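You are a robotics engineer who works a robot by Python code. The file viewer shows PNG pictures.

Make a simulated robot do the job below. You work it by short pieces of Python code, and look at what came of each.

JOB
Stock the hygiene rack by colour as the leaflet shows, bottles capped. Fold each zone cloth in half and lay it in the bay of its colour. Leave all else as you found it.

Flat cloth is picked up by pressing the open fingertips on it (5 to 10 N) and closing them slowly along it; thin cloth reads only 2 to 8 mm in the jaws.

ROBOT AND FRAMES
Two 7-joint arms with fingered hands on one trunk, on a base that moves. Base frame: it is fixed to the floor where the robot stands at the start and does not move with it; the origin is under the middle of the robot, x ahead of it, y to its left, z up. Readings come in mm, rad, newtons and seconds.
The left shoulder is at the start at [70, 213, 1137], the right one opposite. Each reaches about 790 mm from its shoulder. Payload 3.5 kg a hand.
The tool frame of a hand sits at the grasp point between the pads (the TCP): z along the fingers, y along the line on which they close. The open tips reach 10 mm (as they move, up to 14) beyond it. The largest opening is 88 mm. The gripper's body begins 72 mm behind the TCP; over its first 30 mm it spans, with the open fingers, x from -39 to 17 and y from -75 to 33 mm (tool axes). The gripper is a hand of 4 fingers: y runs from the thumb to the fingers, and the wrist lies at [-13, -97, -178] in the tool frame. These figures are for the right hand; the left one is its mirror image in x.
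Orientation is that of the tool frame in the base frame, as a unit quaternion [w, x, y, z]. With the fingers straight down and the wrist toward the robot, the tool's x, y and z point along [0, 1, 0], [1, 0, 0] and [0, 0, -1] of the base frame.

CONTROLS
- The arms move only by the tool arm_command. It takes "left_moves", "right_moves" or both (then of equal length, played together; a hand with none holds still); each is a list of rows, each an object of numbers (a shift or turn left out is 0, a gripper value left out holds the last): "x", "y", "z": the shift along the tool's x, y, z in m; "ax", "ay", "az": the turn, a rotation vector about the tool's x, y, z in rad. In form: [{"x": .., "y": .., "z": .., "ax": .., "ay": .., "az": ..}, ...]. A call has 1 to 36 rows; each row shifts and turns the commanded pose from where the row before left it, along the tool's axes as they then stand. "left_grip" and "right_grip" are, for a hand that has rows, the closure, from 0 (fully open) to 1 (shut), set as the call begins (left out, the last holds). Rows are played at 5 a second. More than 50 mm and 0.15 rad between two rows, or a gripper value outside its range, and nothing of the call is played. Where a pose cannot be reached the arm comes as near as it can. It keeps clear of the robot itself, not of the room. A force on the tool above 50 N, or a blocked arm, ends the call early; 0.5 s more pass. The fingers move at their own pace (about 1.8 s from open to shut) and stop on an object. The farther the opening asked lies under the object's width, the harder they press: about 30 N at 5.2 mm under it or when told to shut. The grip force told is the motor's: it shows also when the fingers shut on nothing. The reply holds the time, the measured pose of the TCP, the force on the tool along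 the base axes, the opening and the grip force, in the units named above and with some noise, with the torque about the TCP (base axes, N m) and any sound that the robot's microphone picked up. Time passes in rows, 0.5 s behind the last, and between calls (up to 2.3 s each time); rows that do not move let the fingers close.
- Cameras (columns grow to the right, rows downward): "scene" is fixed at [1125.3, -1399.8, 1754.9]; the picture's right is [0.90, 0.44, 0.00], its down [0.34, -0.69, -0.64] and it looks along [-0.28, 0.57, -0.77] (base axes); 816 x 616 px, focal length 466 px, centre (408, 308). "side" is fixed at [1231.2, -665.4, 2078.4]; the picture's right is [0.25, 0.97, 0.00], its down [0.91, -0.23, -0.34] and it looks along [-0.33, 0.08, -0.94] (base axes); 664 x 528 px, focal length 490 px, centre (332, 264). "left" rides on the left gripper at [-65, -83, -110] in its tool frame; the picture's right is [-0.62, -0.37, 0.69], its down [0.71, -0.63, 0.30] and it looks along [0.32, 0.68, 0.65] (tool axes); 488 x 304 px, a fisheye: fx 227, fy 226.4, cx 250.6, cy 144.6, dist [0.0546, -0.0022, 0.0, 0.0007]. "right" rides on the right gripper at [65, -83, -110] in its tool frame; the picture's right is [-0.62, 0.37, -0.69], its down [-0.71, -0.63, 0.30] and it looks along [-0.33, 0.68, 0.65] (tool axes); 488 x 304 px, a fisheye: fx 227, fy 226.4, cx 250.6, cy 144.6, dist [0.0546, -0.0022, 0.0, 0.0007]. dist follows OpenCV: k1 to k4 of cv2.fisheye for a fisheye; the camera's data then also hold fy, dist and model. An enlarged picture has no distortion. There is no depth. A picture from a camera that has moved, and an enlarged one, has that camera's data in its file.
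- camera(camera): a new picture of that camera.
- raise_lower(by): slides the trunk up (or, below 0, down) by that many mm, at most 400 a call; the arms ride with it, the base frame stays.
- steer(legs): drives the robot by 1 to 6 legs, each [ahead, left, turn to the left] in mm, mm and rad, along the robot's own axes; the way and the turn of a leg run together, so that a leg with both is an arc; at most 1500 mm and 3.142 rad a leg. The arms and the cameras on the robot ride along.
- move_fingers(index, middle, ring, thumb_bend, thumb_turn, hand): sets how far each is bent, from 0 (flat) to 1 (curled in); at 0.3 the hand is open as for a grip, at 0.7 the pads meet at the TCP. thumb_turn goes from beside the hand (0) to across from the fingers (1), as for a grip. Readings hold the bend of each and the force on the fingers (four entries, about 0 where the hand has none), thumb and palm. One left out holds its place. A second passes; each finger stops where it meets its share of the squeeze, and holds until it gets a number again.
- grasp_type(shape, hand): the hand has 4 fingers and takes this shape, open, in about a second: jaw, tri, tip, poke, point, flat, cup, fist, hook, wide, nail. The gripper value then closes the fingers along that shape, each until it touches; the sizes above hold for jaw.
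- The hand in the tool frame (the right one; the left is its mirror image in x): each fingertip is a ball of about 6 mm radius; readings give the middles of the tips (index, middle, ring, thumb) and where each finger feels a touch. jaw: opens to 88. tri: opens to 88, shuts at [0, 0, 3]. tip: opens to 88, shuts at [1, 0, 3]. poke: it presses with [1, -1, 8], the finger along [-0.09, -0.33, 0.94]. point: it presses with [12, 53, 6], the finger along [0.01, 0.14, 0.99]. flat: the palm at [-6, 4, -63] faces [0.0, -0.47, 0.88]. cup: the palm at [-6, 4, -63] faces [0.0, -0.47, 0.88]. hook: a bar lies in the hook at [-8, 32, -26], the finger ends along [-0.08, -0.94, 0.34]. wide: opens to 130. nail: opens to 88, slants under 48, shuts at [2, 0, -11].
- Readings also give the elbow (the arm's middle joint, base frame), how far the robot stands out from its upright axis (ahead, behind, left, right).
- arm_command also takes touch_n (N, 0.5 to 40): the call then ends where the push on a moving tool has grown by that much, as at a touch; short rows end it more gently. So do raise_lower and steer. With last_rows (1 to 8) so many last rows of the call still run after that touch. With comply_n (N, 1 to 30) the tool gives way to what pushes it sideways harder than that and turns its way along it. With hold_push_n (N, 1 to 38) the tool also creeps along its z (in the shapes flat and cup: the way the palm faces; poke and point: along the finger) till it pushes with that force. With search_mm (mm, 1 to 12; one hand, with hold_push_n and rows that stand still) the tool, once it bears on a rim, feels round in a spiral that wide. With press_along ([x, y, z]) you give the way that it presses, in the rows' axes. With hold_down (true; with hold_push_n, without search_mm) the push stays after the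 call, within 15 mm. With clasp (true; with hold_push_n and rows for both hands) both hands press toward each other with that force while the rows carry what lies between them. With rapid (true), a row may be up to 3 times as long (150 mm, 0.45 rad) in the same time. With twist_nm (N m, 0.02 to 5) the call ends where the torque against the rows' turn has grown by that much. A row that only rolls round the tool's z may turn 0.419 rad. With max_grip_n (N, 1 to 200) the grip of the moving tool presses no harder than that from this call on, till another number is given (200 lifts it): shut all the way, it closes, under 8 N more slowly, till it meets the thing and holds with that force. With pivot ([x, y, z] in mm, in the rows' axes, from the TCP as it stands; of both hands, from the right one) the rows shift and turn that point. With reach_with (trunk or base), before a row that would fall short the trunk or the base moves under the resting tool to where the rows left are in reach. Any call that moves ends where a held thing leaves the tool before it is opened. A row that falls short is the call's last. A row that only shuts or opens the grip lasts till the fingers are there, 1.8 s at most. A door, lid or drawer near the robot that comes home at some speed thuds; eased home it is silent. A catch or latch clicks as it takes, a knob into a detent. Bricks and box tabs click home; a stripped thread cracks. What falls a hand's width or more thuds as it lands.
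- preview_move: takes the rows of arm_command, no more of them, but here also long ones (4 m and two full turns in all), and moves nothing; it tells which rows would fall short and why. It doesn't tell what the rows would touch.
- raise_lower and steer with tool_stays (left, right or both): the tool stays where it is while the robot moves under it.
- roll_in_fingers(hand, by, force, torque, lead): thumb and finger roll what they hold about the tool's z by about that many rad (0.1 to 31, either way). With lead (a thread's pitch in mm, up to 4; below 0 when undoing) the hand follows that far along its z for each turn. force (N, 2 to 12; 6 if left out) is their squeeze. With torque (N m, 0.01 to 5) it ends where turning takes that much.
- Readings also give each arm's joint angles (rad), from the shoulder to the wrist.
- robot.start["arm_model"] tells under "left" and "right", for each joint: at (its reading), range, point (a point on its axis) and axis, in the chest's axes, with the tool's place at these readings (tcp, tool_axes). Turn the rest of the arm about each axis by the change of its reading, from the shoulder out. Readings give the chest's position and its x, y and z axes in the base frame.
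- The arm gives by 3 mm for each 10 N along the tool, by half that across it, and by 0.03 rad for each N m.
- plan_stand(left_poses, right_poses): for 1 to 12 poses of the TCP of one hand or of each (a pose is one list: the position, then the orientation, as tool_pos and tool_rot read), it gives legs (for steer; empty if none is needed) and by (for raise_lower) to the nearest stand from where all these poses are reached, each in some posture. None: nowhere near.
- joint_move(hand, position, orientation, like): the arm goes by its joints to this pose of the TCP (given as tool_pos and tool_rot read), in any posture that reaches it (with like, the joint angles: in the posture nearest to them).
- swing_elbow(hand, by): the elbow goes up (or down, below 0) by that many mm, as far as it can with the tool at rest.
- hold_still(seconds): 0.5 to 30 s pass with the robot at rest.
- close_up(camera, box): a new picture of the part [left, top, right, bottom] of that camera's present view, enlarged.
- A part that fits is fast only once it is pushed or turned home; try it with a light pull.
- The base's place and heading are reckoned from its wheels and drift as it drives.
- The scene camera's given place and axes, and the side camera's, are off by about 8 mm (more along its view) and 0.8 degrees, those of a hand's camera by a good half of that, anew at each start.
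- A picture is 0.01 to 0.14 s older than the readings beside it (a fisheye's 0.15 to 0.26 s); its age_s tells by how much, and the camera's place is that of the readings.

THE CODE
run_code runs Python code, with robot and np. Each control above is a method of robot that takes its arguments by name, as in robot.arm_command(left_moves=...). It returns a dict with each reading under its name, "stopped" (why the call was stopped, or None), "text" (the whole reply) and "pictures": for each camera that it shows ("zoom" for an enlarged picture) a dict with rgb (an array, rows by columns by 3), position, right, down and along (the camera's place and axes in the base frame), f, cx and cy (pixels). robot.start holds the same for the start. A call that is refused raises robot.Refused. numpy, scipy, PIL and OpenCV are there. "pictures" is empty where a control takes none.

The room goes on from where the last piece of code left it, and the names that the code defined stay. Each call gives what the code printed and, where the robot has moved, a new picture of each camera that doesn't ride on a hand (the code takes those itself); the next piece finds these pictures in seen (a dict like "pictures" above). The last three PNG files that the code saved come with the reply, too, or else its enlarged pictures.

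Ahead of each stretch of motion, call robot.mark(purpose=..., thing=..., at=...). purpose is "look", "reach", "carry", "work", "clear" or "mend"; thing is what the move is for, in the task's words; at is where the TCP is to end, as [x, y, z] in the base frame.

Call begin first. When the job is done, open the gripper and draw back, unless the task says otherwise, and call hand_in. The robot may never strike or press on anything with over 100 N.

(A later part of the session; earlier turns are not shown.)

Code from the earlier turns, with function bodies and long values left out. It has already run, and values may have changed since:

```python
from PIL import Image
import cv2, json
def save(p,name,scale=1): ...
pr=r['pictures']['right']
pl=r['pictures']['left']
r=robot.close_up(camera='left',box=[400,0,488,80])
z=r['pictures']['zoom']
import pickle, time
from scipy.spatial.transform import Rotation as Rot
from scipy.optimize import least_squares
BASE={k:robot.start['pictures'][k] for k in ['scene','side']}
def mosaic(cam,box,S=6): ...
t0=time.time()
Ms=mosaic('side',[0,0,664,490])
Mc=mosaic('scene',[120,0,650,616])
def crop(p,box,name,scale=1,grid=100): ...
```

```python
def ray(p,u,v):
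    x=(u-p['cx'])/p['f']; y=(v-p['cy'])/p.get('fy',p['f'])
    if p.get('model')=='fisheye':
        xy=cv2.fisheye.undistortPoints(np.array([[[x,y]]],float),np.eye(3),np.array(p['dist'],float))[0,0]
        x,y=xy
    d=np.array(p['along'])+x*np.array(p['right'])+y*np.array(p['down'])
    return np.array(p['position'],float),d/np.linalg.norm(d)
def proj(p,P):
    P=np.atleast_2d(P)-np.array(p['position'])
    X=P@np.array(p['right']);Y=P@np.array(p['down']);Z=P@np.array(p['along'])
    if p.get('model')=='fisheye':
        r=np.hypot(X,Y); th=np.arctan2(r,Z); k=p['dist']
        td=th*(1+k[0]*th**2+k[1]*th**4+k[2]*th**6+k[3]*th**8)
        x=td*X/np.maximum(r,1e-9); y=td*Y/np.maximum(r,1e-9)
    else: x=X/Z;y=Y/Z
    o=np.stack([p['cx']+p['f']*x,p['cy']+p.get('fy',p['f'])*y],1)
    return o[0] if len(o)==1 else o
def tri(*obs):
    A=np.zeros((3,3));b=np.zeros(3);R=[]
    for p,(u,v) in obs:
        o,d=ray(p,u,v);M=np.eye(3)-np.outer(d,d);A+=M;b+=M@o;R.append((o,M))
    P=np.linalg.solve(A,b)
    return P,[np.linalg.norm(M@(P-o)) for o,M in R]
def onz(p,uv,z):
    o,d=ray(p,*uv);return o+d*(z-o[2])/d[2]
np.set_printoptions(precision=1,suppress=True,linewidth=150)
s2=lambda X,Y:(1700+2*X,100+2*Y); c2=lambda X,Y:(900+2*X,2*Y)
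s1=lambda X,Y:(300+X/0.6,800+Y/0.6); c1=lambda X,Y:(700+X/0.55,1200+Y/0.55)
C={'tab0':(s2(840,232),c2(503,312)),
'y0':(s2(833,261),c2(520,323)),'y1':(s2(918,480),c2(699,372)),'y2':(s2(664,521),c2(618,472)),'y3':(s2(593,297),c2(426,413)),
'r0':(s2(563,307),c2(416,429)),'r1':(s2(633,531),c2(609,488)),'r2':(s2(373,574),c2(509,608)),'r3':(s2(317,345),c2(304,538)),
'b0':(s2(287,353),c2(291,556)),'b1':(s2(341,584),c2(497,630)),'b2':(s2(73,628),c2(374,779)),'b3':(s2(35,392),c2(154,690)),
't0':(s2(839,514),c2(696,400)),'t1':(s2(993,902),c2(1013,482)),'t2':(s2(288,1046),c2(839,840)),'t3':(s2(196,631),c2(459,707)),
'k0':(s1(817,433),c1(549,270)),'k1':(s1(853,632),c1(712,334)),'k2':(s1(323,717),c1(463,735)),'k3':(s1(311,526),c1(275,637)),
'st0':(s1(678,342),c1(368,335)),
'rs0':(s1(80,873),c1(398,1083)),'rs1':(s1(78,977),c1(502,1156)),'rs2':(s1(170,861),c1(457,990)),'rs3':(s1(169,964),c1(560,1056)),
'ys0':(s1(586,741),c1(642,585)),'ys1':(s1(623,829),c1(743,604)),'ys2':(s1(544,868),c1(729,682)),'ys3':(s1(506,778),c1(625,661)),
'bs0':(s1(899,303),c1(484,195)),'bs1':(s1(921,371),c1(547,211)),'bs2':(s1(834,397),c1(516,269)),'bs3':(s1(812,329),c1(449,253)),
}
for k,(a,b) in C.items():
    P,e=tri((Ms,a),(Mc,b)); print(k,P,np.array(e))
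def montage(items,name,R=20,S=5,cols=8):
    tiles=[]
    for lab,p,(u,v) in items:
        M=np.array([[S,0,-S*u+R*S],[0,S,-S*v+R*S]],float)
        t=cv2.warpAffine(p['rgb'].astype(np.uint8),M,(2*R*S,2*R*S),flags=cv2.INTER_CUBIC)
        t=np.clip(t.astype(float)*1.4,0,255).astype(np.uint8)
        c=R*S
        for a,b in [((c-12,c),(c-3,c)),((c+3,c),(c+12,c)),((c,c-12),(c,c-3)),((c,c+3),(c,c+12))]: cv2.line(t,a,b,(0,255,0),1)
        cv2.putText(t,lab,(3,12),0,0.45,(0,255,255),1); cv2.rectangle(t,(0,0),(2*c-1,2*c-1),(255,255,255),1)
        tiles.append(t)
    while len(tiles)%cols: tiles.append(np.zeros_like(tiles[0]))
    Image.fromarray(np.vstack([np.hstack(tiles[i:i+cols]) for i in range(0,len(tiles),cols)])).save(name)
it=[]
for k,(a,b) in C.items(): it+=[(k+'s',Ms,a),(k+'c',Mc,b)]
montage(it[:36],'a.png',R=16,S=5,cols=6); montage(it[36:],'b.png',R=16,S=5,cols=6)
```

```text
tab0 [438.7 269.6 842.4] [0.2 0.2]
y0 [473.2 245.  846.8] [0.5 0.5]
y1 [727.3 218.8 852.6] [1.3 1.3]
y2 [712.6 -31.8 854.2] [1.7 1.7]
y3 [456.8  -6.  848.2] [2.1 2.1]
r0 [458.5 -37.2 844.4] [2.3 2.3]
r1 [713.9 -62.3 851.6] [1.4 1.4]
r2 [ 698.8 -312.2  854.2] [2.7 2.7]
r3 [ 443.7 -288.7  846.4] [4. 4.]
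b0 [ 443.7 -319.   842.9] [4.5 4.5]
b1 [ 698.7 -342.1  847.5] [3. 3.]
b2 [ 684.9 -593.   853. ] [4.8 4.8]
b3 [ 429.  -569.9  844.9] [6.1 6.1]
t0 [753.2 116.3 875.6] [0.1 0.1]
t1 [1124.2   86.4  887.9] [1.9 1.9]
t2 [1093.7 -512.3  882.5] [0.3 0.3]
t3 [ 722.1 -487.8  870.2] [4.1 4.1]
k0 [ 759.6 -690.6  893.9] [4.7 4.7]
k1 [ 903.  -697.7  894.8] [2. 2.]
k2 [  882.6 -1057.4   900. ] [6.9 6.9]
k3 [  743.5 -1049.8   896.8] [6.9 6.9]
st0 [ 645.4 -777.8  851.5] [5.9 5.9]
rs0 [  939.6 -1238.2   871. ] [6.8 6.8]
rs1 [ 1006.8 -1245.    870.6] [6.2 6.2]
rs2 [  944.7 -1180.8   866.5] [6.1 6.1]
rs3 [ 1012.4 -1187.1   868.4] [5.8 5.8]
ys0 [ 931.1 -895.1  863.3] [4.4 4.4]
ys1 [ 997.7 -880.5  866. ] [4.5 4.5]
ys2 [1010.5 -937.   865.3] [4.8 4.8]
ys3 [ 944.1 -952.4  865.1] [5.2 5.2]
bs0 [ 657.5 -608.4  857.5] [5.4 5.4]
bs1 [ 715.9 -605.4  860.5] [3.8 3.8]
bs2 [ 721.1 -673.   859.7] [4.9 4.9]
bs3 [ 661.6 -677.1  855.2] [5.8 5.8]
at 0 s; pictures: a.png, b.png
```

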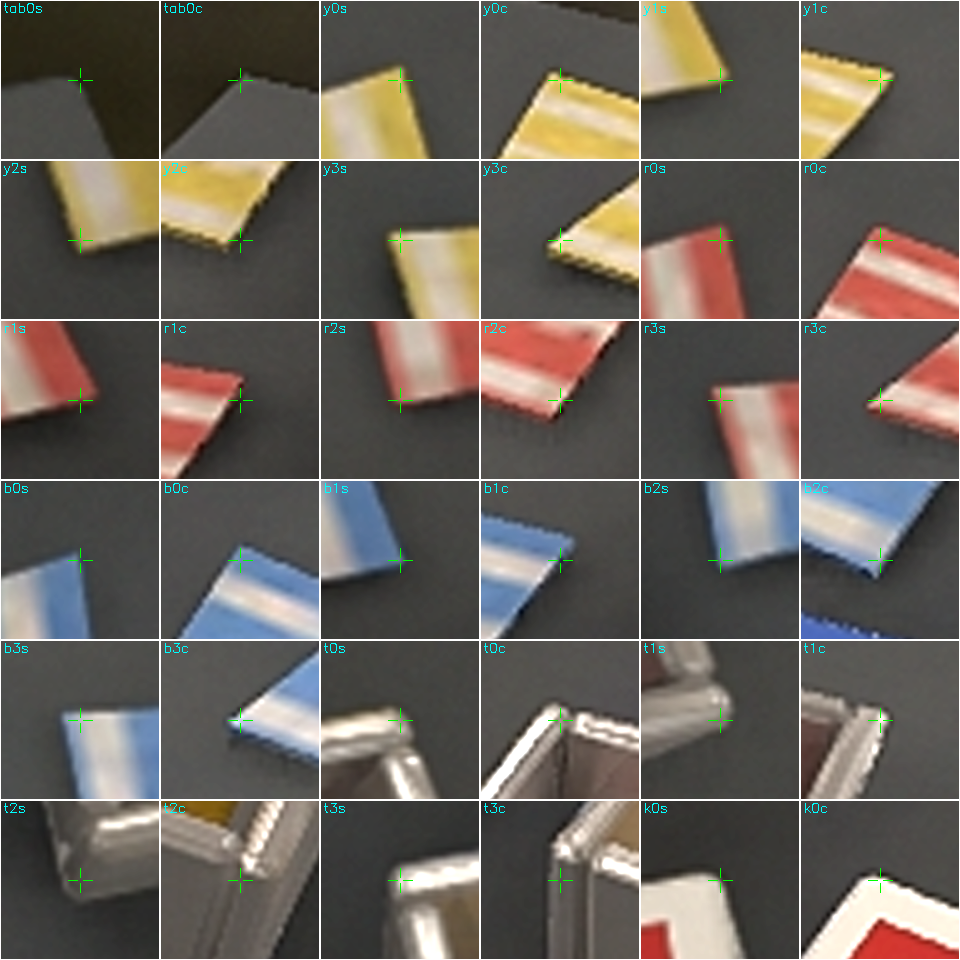

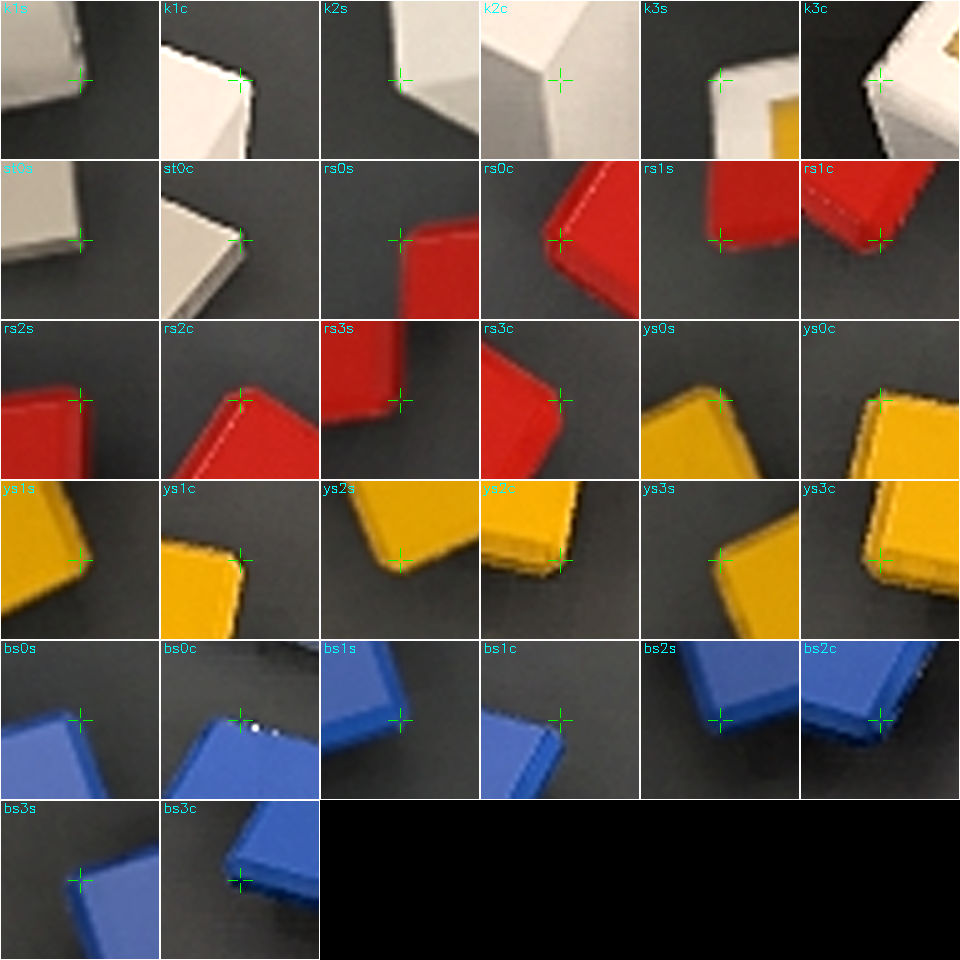

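```python
off={'tab0':((-0.4,-1.2),(0.6,-1.4)),'y0':((0.4,-2.6),(-1.4,-1.6)),'y1':((1.4,0.2),(2.8,-1.2)),'y2':((0.2,2),(-2.2,1.8)),'y3':((-2.4,-1.4),(-2.6,1.2)),
'r0':((1.2,-2.8),(-0.6,-2.6)),'r1':((3.6,-1.4),(0.8,-4.4)),'r2':((-0.2,0.8),(-1.4,3.6)),'r3':((-1.6,-2.4),(-2.8,1)),
'b0':((-0.4,-1.4),(0.2,-3)),'b1':((0.4,0.4),(3,-3.8)),'b2':((0.6,1.6),(-0.6,3.2)),'b3':((-3.4,-1.6),(-2.6,0.4)),
't0':((0,0),(0,-1)),'t1':((0,-4),(0,-1)),'t3':((0,0),(1,-6)),'st0':((0,-1),(0,-1)),
'rs0':((2,0),(0,0)),'rs1':((0,0),(-1,-2.5)),'rs2':((-3,1),(2,0)),'rs3':((-3,1),(-1,-1)),
'ys0':((-3,-1),(1,-1)),'ys1':((-0.5,-1),(0,-1)),'ys3':((1,0),(0.5,-3)),'bs0':((-3,0),(-2,0)),'bs1':((-2.5,-2),(-4,1)),'bs2':((1,-2),(-2,-2)),'bs3':((0,0),(-1,-4))}
CC={k:(np.array(C[k][0])+off[k][0],np.array(C[k][1])+off[k][1]) for k in off}
def quad_from_mask(mask):
    cnt=max(cv2.findContours(mask.astype(np.uint8),cv2.RETR_EXTERNAL,cv2.CHAIN_APPROX_NONE)[0],key=cv2.contourArea)
    for eps in np.arange(1,20,0.5):
        ap=cv2.approxPolyDP(cnt,eps,True)
        if len(ap)==4: break
    ap=ap[:,0].astype(float); pts=cnt[:,0].astype(float); cen=ap.mean(0); L=[]
    for i in range(4):
        a,b=ap[i],ap[(i+1)%4]; d=(b-a)/np.linalg.norm(b-a); n=np.array([-d[1],d[0]])
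        t=(pts-a)@d; s=(pts-a)@n; l=np.linalg.norm(b-a)
        q=pts[(t>0.12*l)&(t<0.88*l)&(abs(s)<3)]
        c=q.mean(0); d=np.linalg.svd(q-c)[2][0]; n=np.array([-d[1],d[0]])
        if n@(c-cen)<0:n=-n
        L.append((n,n@c+0.5))
    return np.array([np.linalg.solve(np.array([L[i-1][0],L[i][0]]),[L[i-1][1],L[i][1]]) for i in range(4)])
def seed_mask(p,uv,R=260,tol=None):
    u,v=int(uv[0]),int(uv[1]); im=p['rgb'].astype(np.float32)
    l,t=max(u-R,0),max(v-R,0); sub=cv2.GaussianBlur(im[t:v+R,l:u+R],(0,0),0.7)
    c=sub[v-t-2:v-t+3,u-l-2:u-l+3].mean((0,1))
    d=np.linalg.norm(sub-c,axis=2)
    m=(d<tol).astype(np.uint8)
    n,lab=cv2.connectedComponents(m,connectivity=4)
    full=np.zeros(im.shape[:2],np.uint8); full[t:v+R,l:u+R]=lab==lab[v-t,u-l]
    return full
strips={'Rn':(s1(735,462),c1(520,328)),'Rf':(s1(745,515),c1(568,348)),'Bn':(s1(567,493),c1(436,444)),'Bf':(s1(573,547),c1(485,466))}
for k,(a,b) in strips.items():
    qs=quad_from_mask(seed_mask(Ms,a,tol=85)); qc=quad_from_mask(seed_mask(Mc,b,tol=105))
    Ps=[onz(Ms,q,897) for q in qs]; Pc=[onz(Mc,q,897) for q in qc]
    cen=np.mean(Ps,0); cenc=np.mean(Pc,0)
    for i in range(4):
        j=np.argmin([np.linalg.norm(Ps[i]-cen-(p_-cenc)) for p_ in Pc])
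        nm=k+('f' if (Ps[i]-cen)@[1,-0.05,0]>0 else 'n')+('l' if Ps[i][1]>cen[1] else 'r')
        CC[nm]=(qs[i],qc[j]); print(nm,qs[i],qc[j],tri((Ms,qs[i]),(Mc,qc[j])))
def qR(q): return Rot.from_quat([q[1],q[2],q[3],q[0]]).as_matrix()
def Rq(R):
    q=Rot.from_matrix(R).as_quat(); return [q[3],q[0],q[1],q[2]]
def tips(st,h): return np.array(st[h+'_tool_pos'])+np.array(st[h+'_fingertips'])@qR(st[h+'_tool_rot']).T
def overlay(p,pts,name,R=150,S=3,cen=None,gain=1.6):
    uv=np.atleast_2d(proj(p,pts)); c=uv.mean(0) if cen is None else cen
    M=np.array([[S,0,-S*c[0]+R*S],[0,S,-S*c[1]+R*S]],float)
    t=cv2.warpAffine(p['rgb'].astype(np.uint8),M,(2*R*S,2*R*S),flags=cv2.INTER_CUBIC)
    t=np.clip(t.astype(float)*gain,0,255).astype(np.uint8)
    for q,P in zip(uv,np.atleast_2d(pts)):
        rr=6*p['f']/((P-p['position'])@p['along'])*S
        cv2.circle(t,(int(round((q[0]-c[0]+R)*S)),int(round((q[1]-c[1]+R)*S))),int(rr),(0,255,0),1)
    if name: Image.fromarray(t).save(name)
    print('origin',c-R,'scale',S)
    return t
a=[overlay(p,tips(robot.start,h),None,R=150,S=2) for p in (Ms,Mc) for h in ('right','left')]
Image.fromarray(np.vstack([np.hstack(a[:2]),np.hstack(a[2:])])).save('a.png')
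```

```text
Rnnl [1650.7 1530. ] [1697.8 1698.3] (array([ 762.5, -696. ,  895.6]), [np.float64(4.36122642563251), np.float64(4.3612264256322995)])
Rnnr [1395.8 1576.8] [1563.1 1879.8] (array([ 757.1, -806.1,  895.3]), [np.float64(5.094269550013982), np.float64(5.094269550013754)])
Rnfr [1400.6 1611.2] [1598.1 1894.7] (array([ 773.2, -806.9,  895.7]), [np.float64(5.128145079797055), np.float64(5.128145079797328)])
Rnfl [1656.5 1564.1] [1731.4 1711.9] (array([ 778.5, -696.8,  895.8]), [np.float64(4.3754532009795195), np.float64(4.3754532009795595)])
Rfnl [1664.9 1612.3] [1777.9 1730. ] (array([ 800.7, -698. ,  896.4]), [np.float64(4.108368149619245), np.float64(4.108368149619181)])
Rfnr [1407.5 1660.1] [1646.1 1915.2] (array([ 795.3, -808.1,  896.1]), [np.float64(4.83262009418843), np.float64(4.83262009418854)])
Rffr [1413.6 1704.1] [1690.8 1934.2] (array([ 815.4, -809.1,  896.6]), [np.float64(4.837166392470532), np.float64(4.837166392470299)])
Rffl [1672.  1655.9] [1820.8 1747.2] (array([ 820.7, -699.2,  896.8]), [np.float64(4.129223700829863), np.float64(4.129223700829689)])
Bnnl [1372. 1581.] [1550.3 1896.8] (array([ 756.8, -816.2,  895.9]), [np.float64(5.181620713252408), np.float64(5.181620713252396)])
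Bnnr [1113.8 1628.5] [1398.7 2101. ] (array([ 751.6, -926.2,  896. ]), [np.float64(5.9226948710960405), np.float64(5.922694871096136)])
Bnfr [1117.3 1663.7] [1435.3 2118.3] (array([ 767.7, -927.1,  896.3]), [np.float64(5.925485712657652), np.float64(5.92548571265772)])
Bnfl [1376.7 1615.6] [1585.7 1911.8] (array([ 772.9, -817. ,  896.3]), [np.float64(5.234298425639094), np.float64(5.23429842563912)])
Bfnl [1383.3 1664.6] [1633.8 1932.6] (array([ 795.1, -818.3,  896.7]), [np.float64(4.908557617961927), np.float64(4.908557617961956)])
Bfnr [1122.7 1713. ] [1485.3 2141.3] (array([ 789.8, -928.1,  896.8]), [np.float64(5.629533412652527), np.float64(5.6295334126525)])
Bffr [1127.3 1757.6] [1531.8 2163.1] (array([ 809.8, -929.2,  897.2]), [np.float64(5.633107612057843), np.float64(5.633107612057905)])
Bffl [1389.4 1708.7] [1678.6 1951.9] (array([ 815.1, -819.3,  897.1]), [np.float64(4.911493450140965), np.float64(4.911493450141116)])
origin [1892.7  373.7] scale 2
origin [2985.7  381.6] scale 2
origin [1093.7  720.3] scale 2
origin [1805.6  248.3] scale 2
at 0 s; pictures: a.png
```

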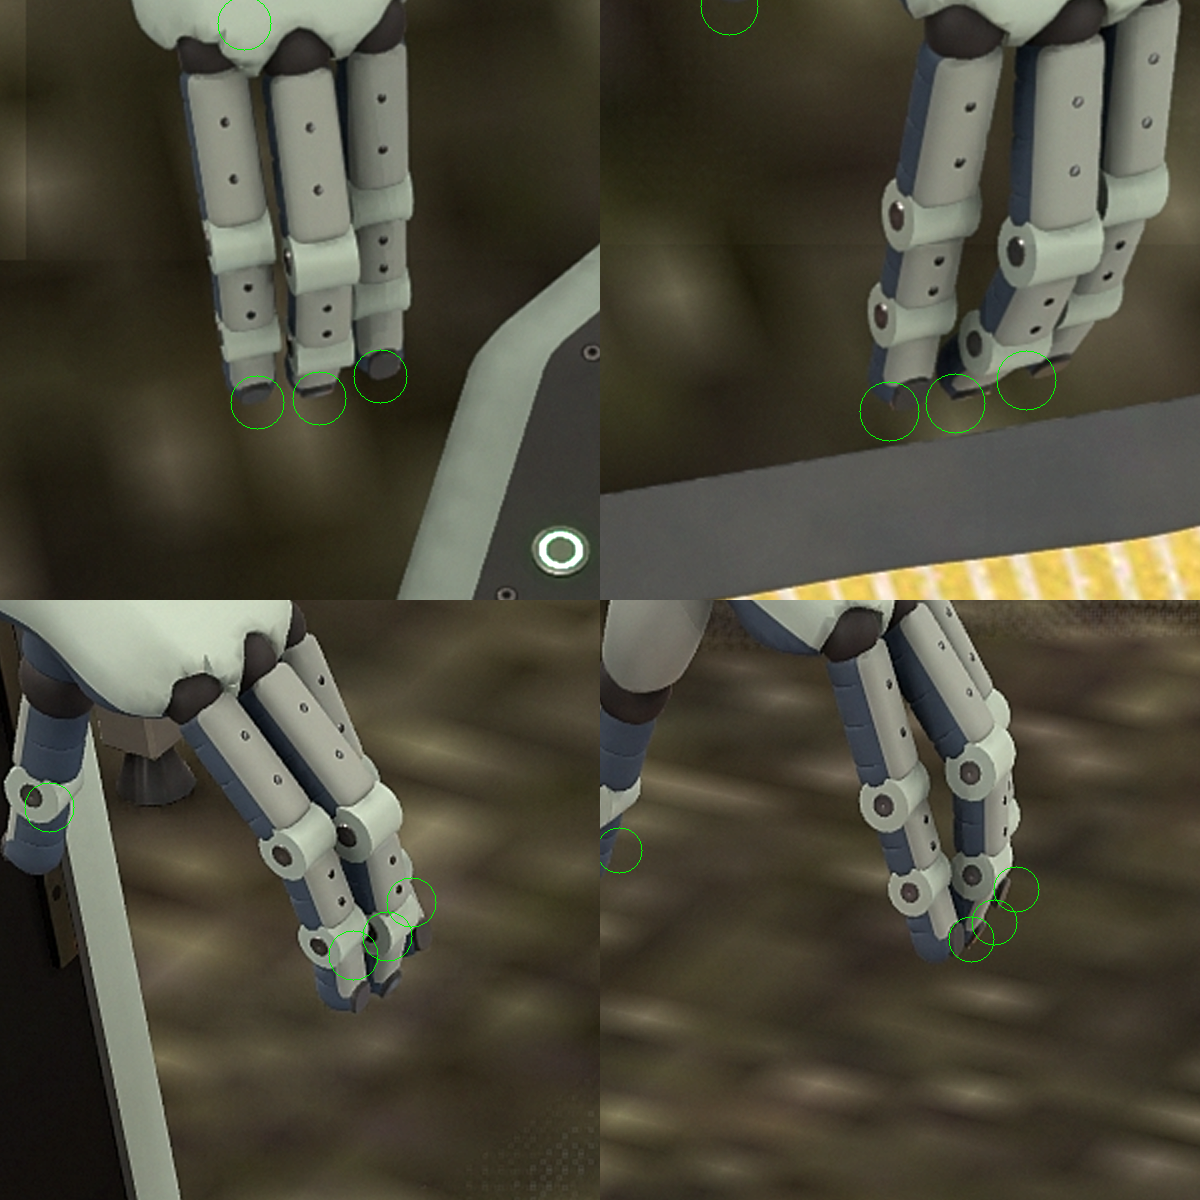

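```python
P0={k:tri((Ms,a),(Mc,b))[0] for k,(a,b) in CC.items()}
def zoom_at(cam,uv,half):
    H,W=(304,488) if cam in('left','right') else BASE[cam]['rgb'].shape[:2]
    hx=half; hy=half if cam in('left','right') else half*H/W
    l=int(round(np.clip(uv[0]-hx,0,W-2*hx))); t=int(round(np.clip(uv[1]-hy,0,H-2*hy)))
    z=robot.close_up(camera=cam,box=[l,t,l+int(2*hx),t+int(2*hy)])['pictures']['zoom']; z['cam']=cam
    return z
HZ={}
it=[]
for cam,p in (('right',pr),('left',pl)):
    for k in ['y0','y1','y2','y3','r0','r1','r2','r3','b0','b1','b2','b3','t0','t1','t3']:
        uv=proj(p,P0[k])
        if 3<uv[0]<485 and 3<uv[1]<301:
            z=zoom_at(cam,uv,30); q=proj(z,P0[k]); HZ[cam,k]=(z,q); it.append((cam[0]+' '+k,z,q))
print([(k,v[1],v[0]['f']) for k,v in HZ.items()])
montage(it,'a.png',R=100,S=1,cols=5)
```

```text
[(('right', 'r2'), array([256.4, 260.5]), 1494.4), (('right', 'r3'), array([271.8, 258.5]), 1219.4), (('right', 'b0'), array([267.1, 252.4]), 1361.2), (('right', 'b1'), array([252.5, 263.4]), 1569.9), (('right', 'b2'), array([235.2, 240.3]), 1777.4), (('right', 'b3'), array([252. , 231.5]), 1556.4), (('right', 't3'), array([240.8, 249.9]), 1743.0), (('left', 'y1'), array([250.6, 226.4]), 1620.8), (('left', 'y2'), array([229. , 240.1]), 1668.8), (('left', 'y3'), array([207.3, 228.9]), 897.6), (('left', 'r0'), array([199.3, 206.2]), 835.1), (('left', 'r1'), array([234.3, 243.4]), 1641.4), (('left', 'r2'), array([201.4, 275.7]), 867.3), (('left', 'b1'), array([197.3, 275.6]), 780.2), (('left', 't0'), array([241.7, 234.1]), 1756.6), (('left', 't1'), array([256.2, 252.6]), 1706.7)]
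at 0 s; pictures: a.png
```

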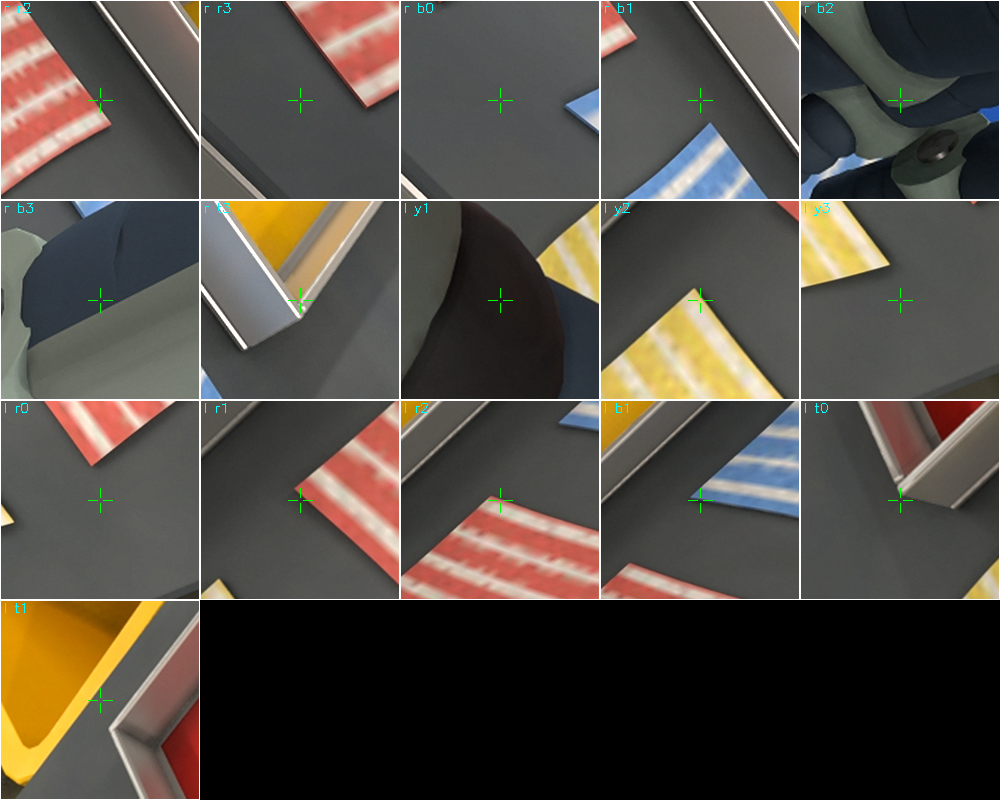

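```python
hoff={('right','r2'):(11,24),('right','r3'):(67,7),('right','b0'):(65,5),('right','b1'):(10,23),('right','t3'):(2,15),('left','y2'):(-6,-12),('left','y3'):(-10,-35),('left','r0'):(-8,-34),('left','r1'):(-5,-12),('left','r2'):(-9,-4),('left','b1'):(-9,-3),('left','t0'):(-1,-14),('left','t1'):(11,29)}
def meta(p): return {a:b for a,b in p.items() if a!='rgb'}
OBS=[]  # (pic meta, point name, uv, sigma px, stand index)
for k,(a,b) in CC.items():
    s=0.5 if k[0] in 'RB' else (1.0 if k[0] in 'yrb' and k[1]!='s' else 2.0)
    OBS+=[(meta(Ms),k,np.array(a),s,0),(meta(Mc),k,np.array(b),s,0)]
for (cam,k),o in hoff.items():
    z,q=HZ[cam,k]; OBS.append((meta(z),k,q+o,1.5 if k[0]!='t' else 3,0))
CAMS=['side','scene','right','left']
CAL={c:np.zeros(6) for c in CAMS}
def corr(p,cal=None):
    c=(CAL if cal is None else cal)[p['cam']]
    A=np.array([p['right'],p['down'],p['along']],float).T
    U,_,Vt=np.linalg.svd(A); A=U@Vt
    A2=A@Rot.from_rotvec(c[3:]).as_matrix()
    q=dict(p); q['position']=np.array(p['position'])+A@c[:3]; q['right'],q['down'],q['along']=A2.T
    return q
names=list(P0)
# fingertip middles read by eye
FT=[(meta(Ms),tips(robot.start,'right')[2],np.array([1892.7,373.7])+np.array([252,380])/2),
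    (meta(Ms),tips(robot.start,'left')[0],np.array([2985.7,381.6])+np.array([293,380])/2),
    (meta(Mc),tips(robot.start,'right')[2],np.array([1093.7,720.3])+np.array([341,385])/2),
    (meta(Mc),tips(robot.start,'right')[3],np.array([1093.7,720.3])+np.array([33,248])/2),
    (meta(Mc),tips(robot.start,'left')[0],np.array([1805.6,248.3])+np.array([337,338])/2)]
def res(x):
    cal={c:x[6*i:6*i+6]*np.array([1,1,1,1e-3,1e-3,1e-3]) for i,c in enumerate(CAMS)}
    P=dict(zip(names,x[24:].reshape(-1,3))); r=[]; cache={}
    for p,k,uv,s,_ in OBS:
        r+=list((proj(corr(p,cal),P[k])-uv)/s)
    for p,Q,uv in FT: r+=list((proj(corr(p,cal),Q)-uv)/5)
    for i,c in enumerate(CAMS):
        s=(np.array([5,5,9,9,9,9]) if i<2 else np.array([3,3,5,5,5,5]))
        r+=list(x[6*i:6*i+6]/s)
    for grp,s in (([k for k in names if k[0] in 'RB'],0.1),([k for k in names if k[0] in 'yrb' and k[1]!='s'],0.7),(['t0','t1','t3'],0.7),(['rs0','ys0','bs1','rs1','ys1','bs2'],0.8)):
        z=np.array([P[k][2] for k in grp]); r+=list((z-z.mean())/s)
    return np.array(r)
x0=np.concatenate([np.zeros(24)]+[P0[k] for k in names])
sol=least_squares(res,x0,loss='soft_l1',f_scale=2)
print(sol.cost, sol.x[:24].reshape(4,6))
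CAL={c:sol.x[6*i:6*i+6]*np.array([1,1,1,1e-3,1e-3,1e-3]) for i,c in enumerate(CAMS)}
PT=dict(zip(names,sol.x[24:].reshape(-1,3)))
for k in names: print(k,PT[k],[np.round(proj(corr(p),PT[k])-uv,1) for p,kk,uv,s,_ in OBS if kk==k])
for p,Q,uv in FT: print(proj(corr(p),Q)-uv)
```

```text
14.72244088760721 [[ 0.  -1.7  2.7 -5.5  1.  -0.7]
 [ 2.7 -4.6 -5.4 -2.5 -5.2 16.7]
 [ 0.2 -2.9 -6.2  4.2  0.4  2.3]
 [-0.3  0.3  0.8  4.6  1.2  1.4]]
tab0 [450.9 259.1 849.9] [array([-0. , -0.1]), array([0.1, 0.1])]
y0 [482.7 237.2 852.2] [array([-0.,  0.]), array([ 0., -0.])]
y1 [734.9 215.9 852.2] [array([-0.1, -0.3]), array([0.5, 0.1])]
y2 [717.  -32.8 851.6] [array([ 0.3, -0.2]), array([ 0.1, -0.5]), array([ 0.4, -0.6])]
y3 [464.6 -12.2 852.6] [array([0.3, 0.2]), array([-0.1,  0.5]), array([0.2, 0.2])]
r0 [467.2 -42.9 852. ] [array([-0.5, -0.4]), array([-0.2, -0.1]), array([-0.7, -0.2])]
r1 [719.2 -63.5 853.1] [array([-0.3,  0.3]), array([0. , 0.5]), array([-0.2,  0.8])]
r2 [ 701.7 -312.8  852. ] [array([ 0.1, -0.1]), array([-0.1, -0. ]), array([ 0.3, -0. ]), array([-0. , -0.1])]
r3 [ 449.8 -292.6  852.3] [array([-0. ,  0.1]), array([ 0.1, -0.1]), array([-0.1,  0.2])]
b0 [ 452.1 -323.2  852.3] [array([-0. ,  0.2]), array([-0.2, -0. ]), array([-0.1, -0.2])]
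b1 [ 704.2 -344.1  852. ] [array([0. , 0.2]), array([-0.2, -0.1]), array([-0. , -0.4]), array([ 0.2, -0.3])]
b2 [ 686.9 -593.2  852.1] [array([-0.1,  0.2]), array([-0.1, -0.2])]
b3 [ 434.2 -572.5  852.4] [array([0.4, 0.3]), array([-0.5,  0.1])]
t0 [759.3 113.2 875.4] [array([-0.2,  0.9]), array([-0., -1.]), array([0.5, 0.6])]
t1 [1127.8   93.5  875.2] [array([0.2, 0.3]), array([-0.7, -0.2]), array([-0.5, -0.8])]
t3 [ 726.2 -488.9  875.4] [array([0.1, 0. ]), array([ 0.3, -0.1]), array([-0.2,  0.7])]
st0 [ 646.5 -777.4  853.9] [array([0. , 0.1]), array([-0.1, -0. ])]
rs0 [  935.8 -1240.4   860.9] [array([0.4, 0.3]), array([-0.3,  0. ])]
rs1 [ 1003.4 -1247.7   860.8] [array([-0. , -0.7]), array([0.4, 0.3])]
rs2 [  942.5 -1182.8   860.9] [array([-0. , -0.1]), array([0.1, 0. ])]
rs3 [ 1009.9 -1189.7   860.8] [array([-0.2, -1.1]), array([0.7, 0.4])]
ys0 [ 930.5 -895.7  860.8] [array([0.1, 0. ]), array([-0. ,  0.1])]
ys1 [ 997.  -880.5  860.8] [array([-0. ,  0.6]), array([-0.4, -0.4])]
ys3 [ 943.  -951.9  860.7] [array([-0. , -0.1]), array([0.1, 0. ])]
bs0 [ 659.9 -610.1  860.6] [array([0.2, 0.9]), array([-0.8, -0.5])]
bs1 [ 716.3 -606.4  860.8] [array([-0.4, -1.4]), array([1.2, 0.7])]
bs2 [ 721.6 -672.4  860.7] [array([-0.4, -0.2]), array([ 0.3, -0.2])]
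bs3 [ 663.9 -677.2  859.2] [array([-0. , -0.1]), array([0.1, 0.1])]
Rnnl [ 763.8 -695.7  895.7] [array([ 0.1, -0.2]), array([0.1, 0.2])]
Rnnr [ 757.7 -805.7  895.7] [array([-0.3, -0.1]), array([ 0.2, -0.1])]
Rnfr [ 773.7 -806.5  895.7] [array([-0.2,  0.2]), array([-0. , -0.3])]
Rnfl [ 779.7 -696.6  895.7] [array([0. , 0.1]), array([-0.1, -0. ])]
Rfnl [ 801.7 -697.7  895.7] [array([ 0. , -0.3]), array([0.2, 0.2])]
Rfnr [ 795.7 -807.7  895.7] [array([-0.3, -0.2]), array([ 0.3, -0.2])]
Rffr [ 815.7 -808.8  895.7] [array([-0.2,  0.1]), array([ 0. , -0.3])]
Rffl [ 821.7 -698.9  895.7] [array([0.1, 0.1]), array([-0.1,  0.1])]
Bnnl [ 757.2 -815.7  895.7] [array([ 0.2, -0.1]), array([-0. ,  0.2])]
Bnnr [ 751.2 -925.6  895.7] [array([-0. , -0.1]), array([0., 0.])]
Bnfr [ 767.3 -926.6  895.7] [array([-0. ,  0.2]), array([-0.1, -0.2])]
Bnfl [ 773.2 -816.5  895.7] [array([0.3, 0.2]), array([-0.4,  0.1])]
Bfnl [ 795.2 -817.8  895.7] [array([ 0.2, -0.2]), array([0. , 0.3])]
Bfnr [ 789.2 -927.7  895.7] [array([-0.1, -0.2]), array([0.1, 0. ])]
Bffr [ 809.2 -928.8  895.7] [array([-0. ,  0.2]), array([-0.1, -0.2])]
Bffl [ 815.2 -818.8  895.7] [array([0.2, 0.1]), array([-0.2,  0.1])]
[ 0.4 -5.2]
[0.3 0.6]
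[ 0.8 -0.5]
[ 2.8 -3.3]
[1.6 1.3]
at 0 s; pictures: none, as the robot has not moved
```

```python
S_=corr(Ms); C_=corr(Mc)
def ortho(p,cen,z,wx,wy,S=4,ang=0,grid=10,gain=1.3,label=20):
    # picture: up = +x (rotated by ang), left = +y
    ex=np.array([np.cos(ang),np.sin(ang),0]); ey=np.array([-np.sin(ang),np.cos(ang),0])
    a=(wx/2-np.arange(int(wx*S))/S); b=(wy/2-np.arange(int(wy*S))/S)
    P=np.array([cen[0],cen[1],z])+a[:,None,None]*ex+b[None,:,None]*ey
    uv=proj(p,P.reshape(-1,3)).reshape(len(a),len(b),2).astype(np.float32)
    im=cv2.remap(p['rgb'].astype(np.uint8),uv[...,0],uv[...,1],cv2.INTER_CUBIC)
    im=np.clip(im*float(gain),0,255).astype(np.uint8)
    if grid:
        ox,oy=(cen[0],cen[1]) if ang==0 else (0,0)
        for g in range(int(np.ceil((ox-wx/2)/grid)),int((ox+wx/2)//grid)+1):
            Y=int(round((wx/2-(g*grid-ox))*S)); cv2.line(im,(0,Y),(6,Y),(0,255,0),1)
            if (g*grid)%label==0: cv2.putText(im,str(g*grid),(8,Y+4),0,0.35,(0,255,0),1)
        for g in range(int(np.ceil((oy-wy/2)/grid)),int((oy+wy/2)//grid)+1):
            X=int(round((wy/2-(g*grid-oy))*S)); cv2.line(im,(X,0),(X,6),(0,255,0),1)
            if (g*grid)%label==0: cv2.putText(im,str(g*grid),(X-12,17),0,0.35,(0,255,0),1)
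    return im
d=PT['Bnnr']-PT['Rnnl']; RA=np.arctan2(-d[0],d[1]) ; RA=np.arctan2(d[0],-d[1])
print(np.degrees(RA))
EX=np.array([np.cos(RA),np.sin(RA),0]); EY=np.array([-np.sin(RA),np.cos(RA),0]); EZ=np.array([0,0,1.])
RO=(PT['Bnfl']+PT['Bnfr']+PT['Bfnl']+PT['Bfnr'])/4; print(RO,EX,EY)
a=ortho(S_,RO+40*EX,895.5,170,400,S=3,ang=RA); b=ortho(C_,RO+40*EX,895.5,170,400,S=3,ang=RA)
Image.fromarray(np.vstack([a,b])).save('a.png')
```

```text
-3.1299125210888006
[ 781.2 -872.1  895.7] [ 1.  -0.1  0. ] [0.1 1.  0. ]
at 0 s; pictures: a.png
```

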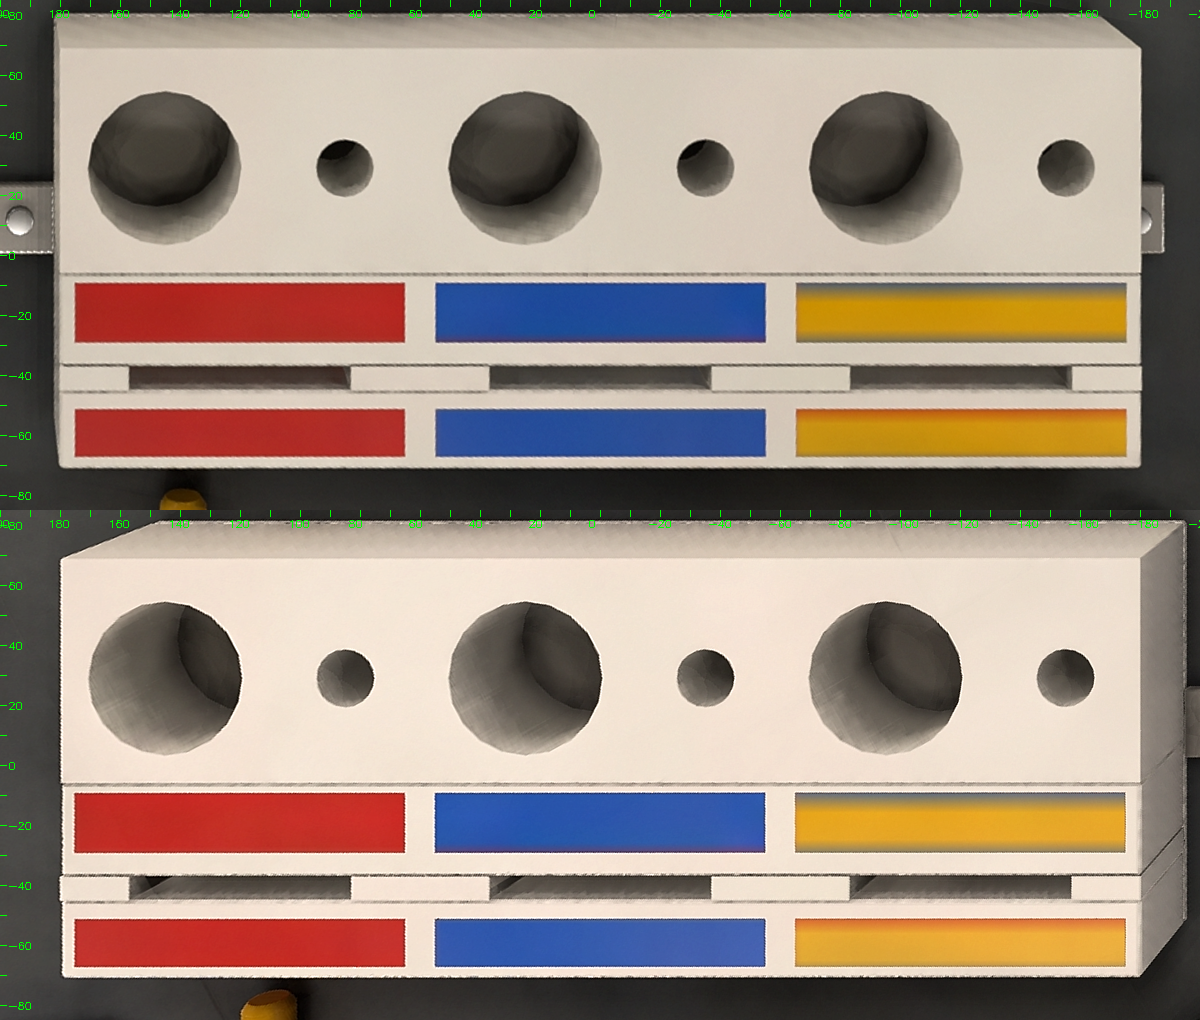

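```python
def rk(a,b,z): return np.array([RO[0],RO[1],0])+a*EX+b*EY+z*EZ
COL=['red','blue','yellow']
HOLE={c:rk(69,145-120*i,895.5) for i,c in enumerate(COL)}
BH={c:rk(69,85-120*i,895.5) for i,c in enumerate(COL)}
SL={c:rk(-1,120-120*i,895.5) for i,c in enumerate(COL)}
print(HOLE,BH,SL)
tipb={'blue':(s1(711,40),c1(227,69)),'yellow':(s1(971,500),c1(739,132)),'red':(s1(220,396),c1(150,522))}
for k,(a,b) in tipb.items(): print(k,tri((S_,a),(C_,b)))
tipc={'blue':(s1(946,455),c1(639,214)),'yellow':(s1(756,744),c1(762,448)),'red':(s1(672,765),c1(731,511))}
for k,(a,b) in tipc.items(): print(k,tri((S_,a),(C_,b)))
def elev(p,P,w,z0,z1,S=5,gain=1.3,grid=10):
    # rectify onto vertical plane through P facing the camera
    d=np.array(P,float)-p['position']; d[2]=0; d/=np.linalg.norm(d); e=np.array([d[1],-d[0],0])
    a=z1-np.arange(int((z1-z0)*S))/S; b=np.arange(int(w*S))/S-w/2
    Q=np.array([P[0],P[1],0])+a[:,None,None]*EZ+b[None,:,None]*e
    uv=proj(p,Q.reshape(-1,3)).reshape(len(a),len(b),2).astype(np.float32)
    im=np.clip(cv2.remap(p['rgb'].astype(np.uint8),uv[...,0],uv[...,1],cv2.INTER_CUBIC)*float(gain),0,255).astype(np.uint8)
    for g in range(int(np.ceil(z0/grid)),int(z1//grid)+1):
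        Y=int(round((z1-g*grid)*S)); cv2.line(im,(0,Y),(6,Y),(0,255,0),1); cv2.putText(im,str(g*grid),(8,Y+4),0,0.35,(0,255,0),1)
    for g in range(-int(w/2//grid),int(w/2//grid)+1):
        X=int(round((w/2+g*grid)*S)); cv2.line(im,(X,0),(X,6 if g else 14),(0,255,0),1);cv2.line(im,(X,im.shape[0]),(X,im.shape[0]-(6 if g else 14)),(0,255,0),1)
    return im
ims=[elev(C_,tri((S_,a),(C_,b))[0],70,810,1010) for a,b in list(tipb.values())[1:]]+[elev(C_,tri((S_,a),(C_,b))[0],50,810,1010) for a,b in tipc.values()]
Image.fromarray(np.hstack(ims)).save('a.png')
```

```text
{'red': array([ 858. , -731.1,  895.5]), 'blue': array([ 851.5, -850.9,  895.5]), 'yellow': array([ 844.9, -970.8,  895.5])} {'red': array([ 854.8, -791. ,  895.5]), 'blue': array([ 848.2, -910.9,  895.5]), 'yellow': array([  841.7, -1030.7,   895.5])} {'red': array([ 786.8, -752.3,  895.5]), 'blue': array([ 780.2, -872.1,  895.5]), 'yellow': array([ 773.7, -991.9,  895.5])}
blue (array([ 496.7, -697.8, 1005.2]), [np.float64(0.3779949404113065), np.float64(0.37799494041146625)])
yellow (array([ 873.7, -602.1, 1005. ]), [np.float64(0.09419600761955405), np.float64(0.09419600761976246)])
red (array([  683.5, -1060.5,  1006.3]), [np.float64(0.09524596156975448), np.float64(0.09524596156960193)])
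blue (array([ 798.8, -604.7,  891.7]), [np.float64(0.09435999235656592), np.float64(0.09435999235653357)])
yellow (array([ 968.9, -777.8,  892.1]), [np.float64(0.34639606535995776), np.float64(0.34639606536000994)])
red (array([ 968.8, -835.4,  891.8]), [np.float64(0.40814323255631746), np.float64(0.40814323255604745)])
at 0 s; pictures: a.png
```

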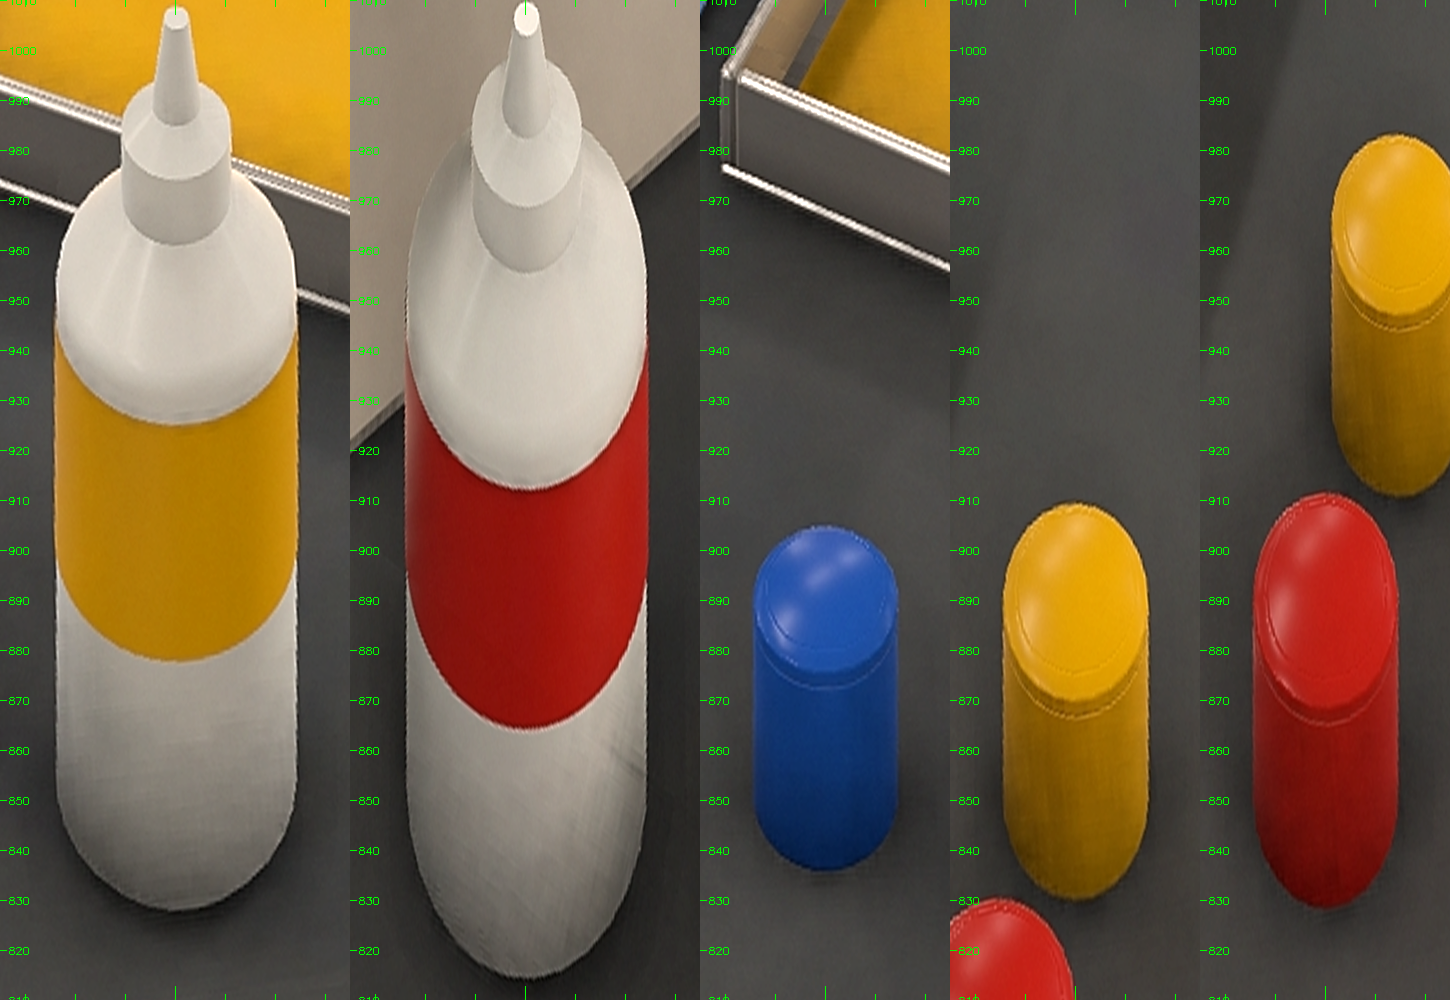

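```python
a=ortho(S_,(870,-1090),862,380,400,S=3,gain=1.5); Image.fromarray(a).save('a.png')
a=ortho(C_,(870,-1090),862,380,400,S=3,gain=1.3); Image.fromarray(a).save('b.png')
a=ortho(S_,(640,-690),862,240,200,S=3.5,gain=1.5);b=ortho(C_,(640,-690),862,240,200,S=3.5); Image.fromarray(np.hstack([a,b])).save('c.png')
```

```text
at 0 s; pictures: a.png, b.png, c.png
```

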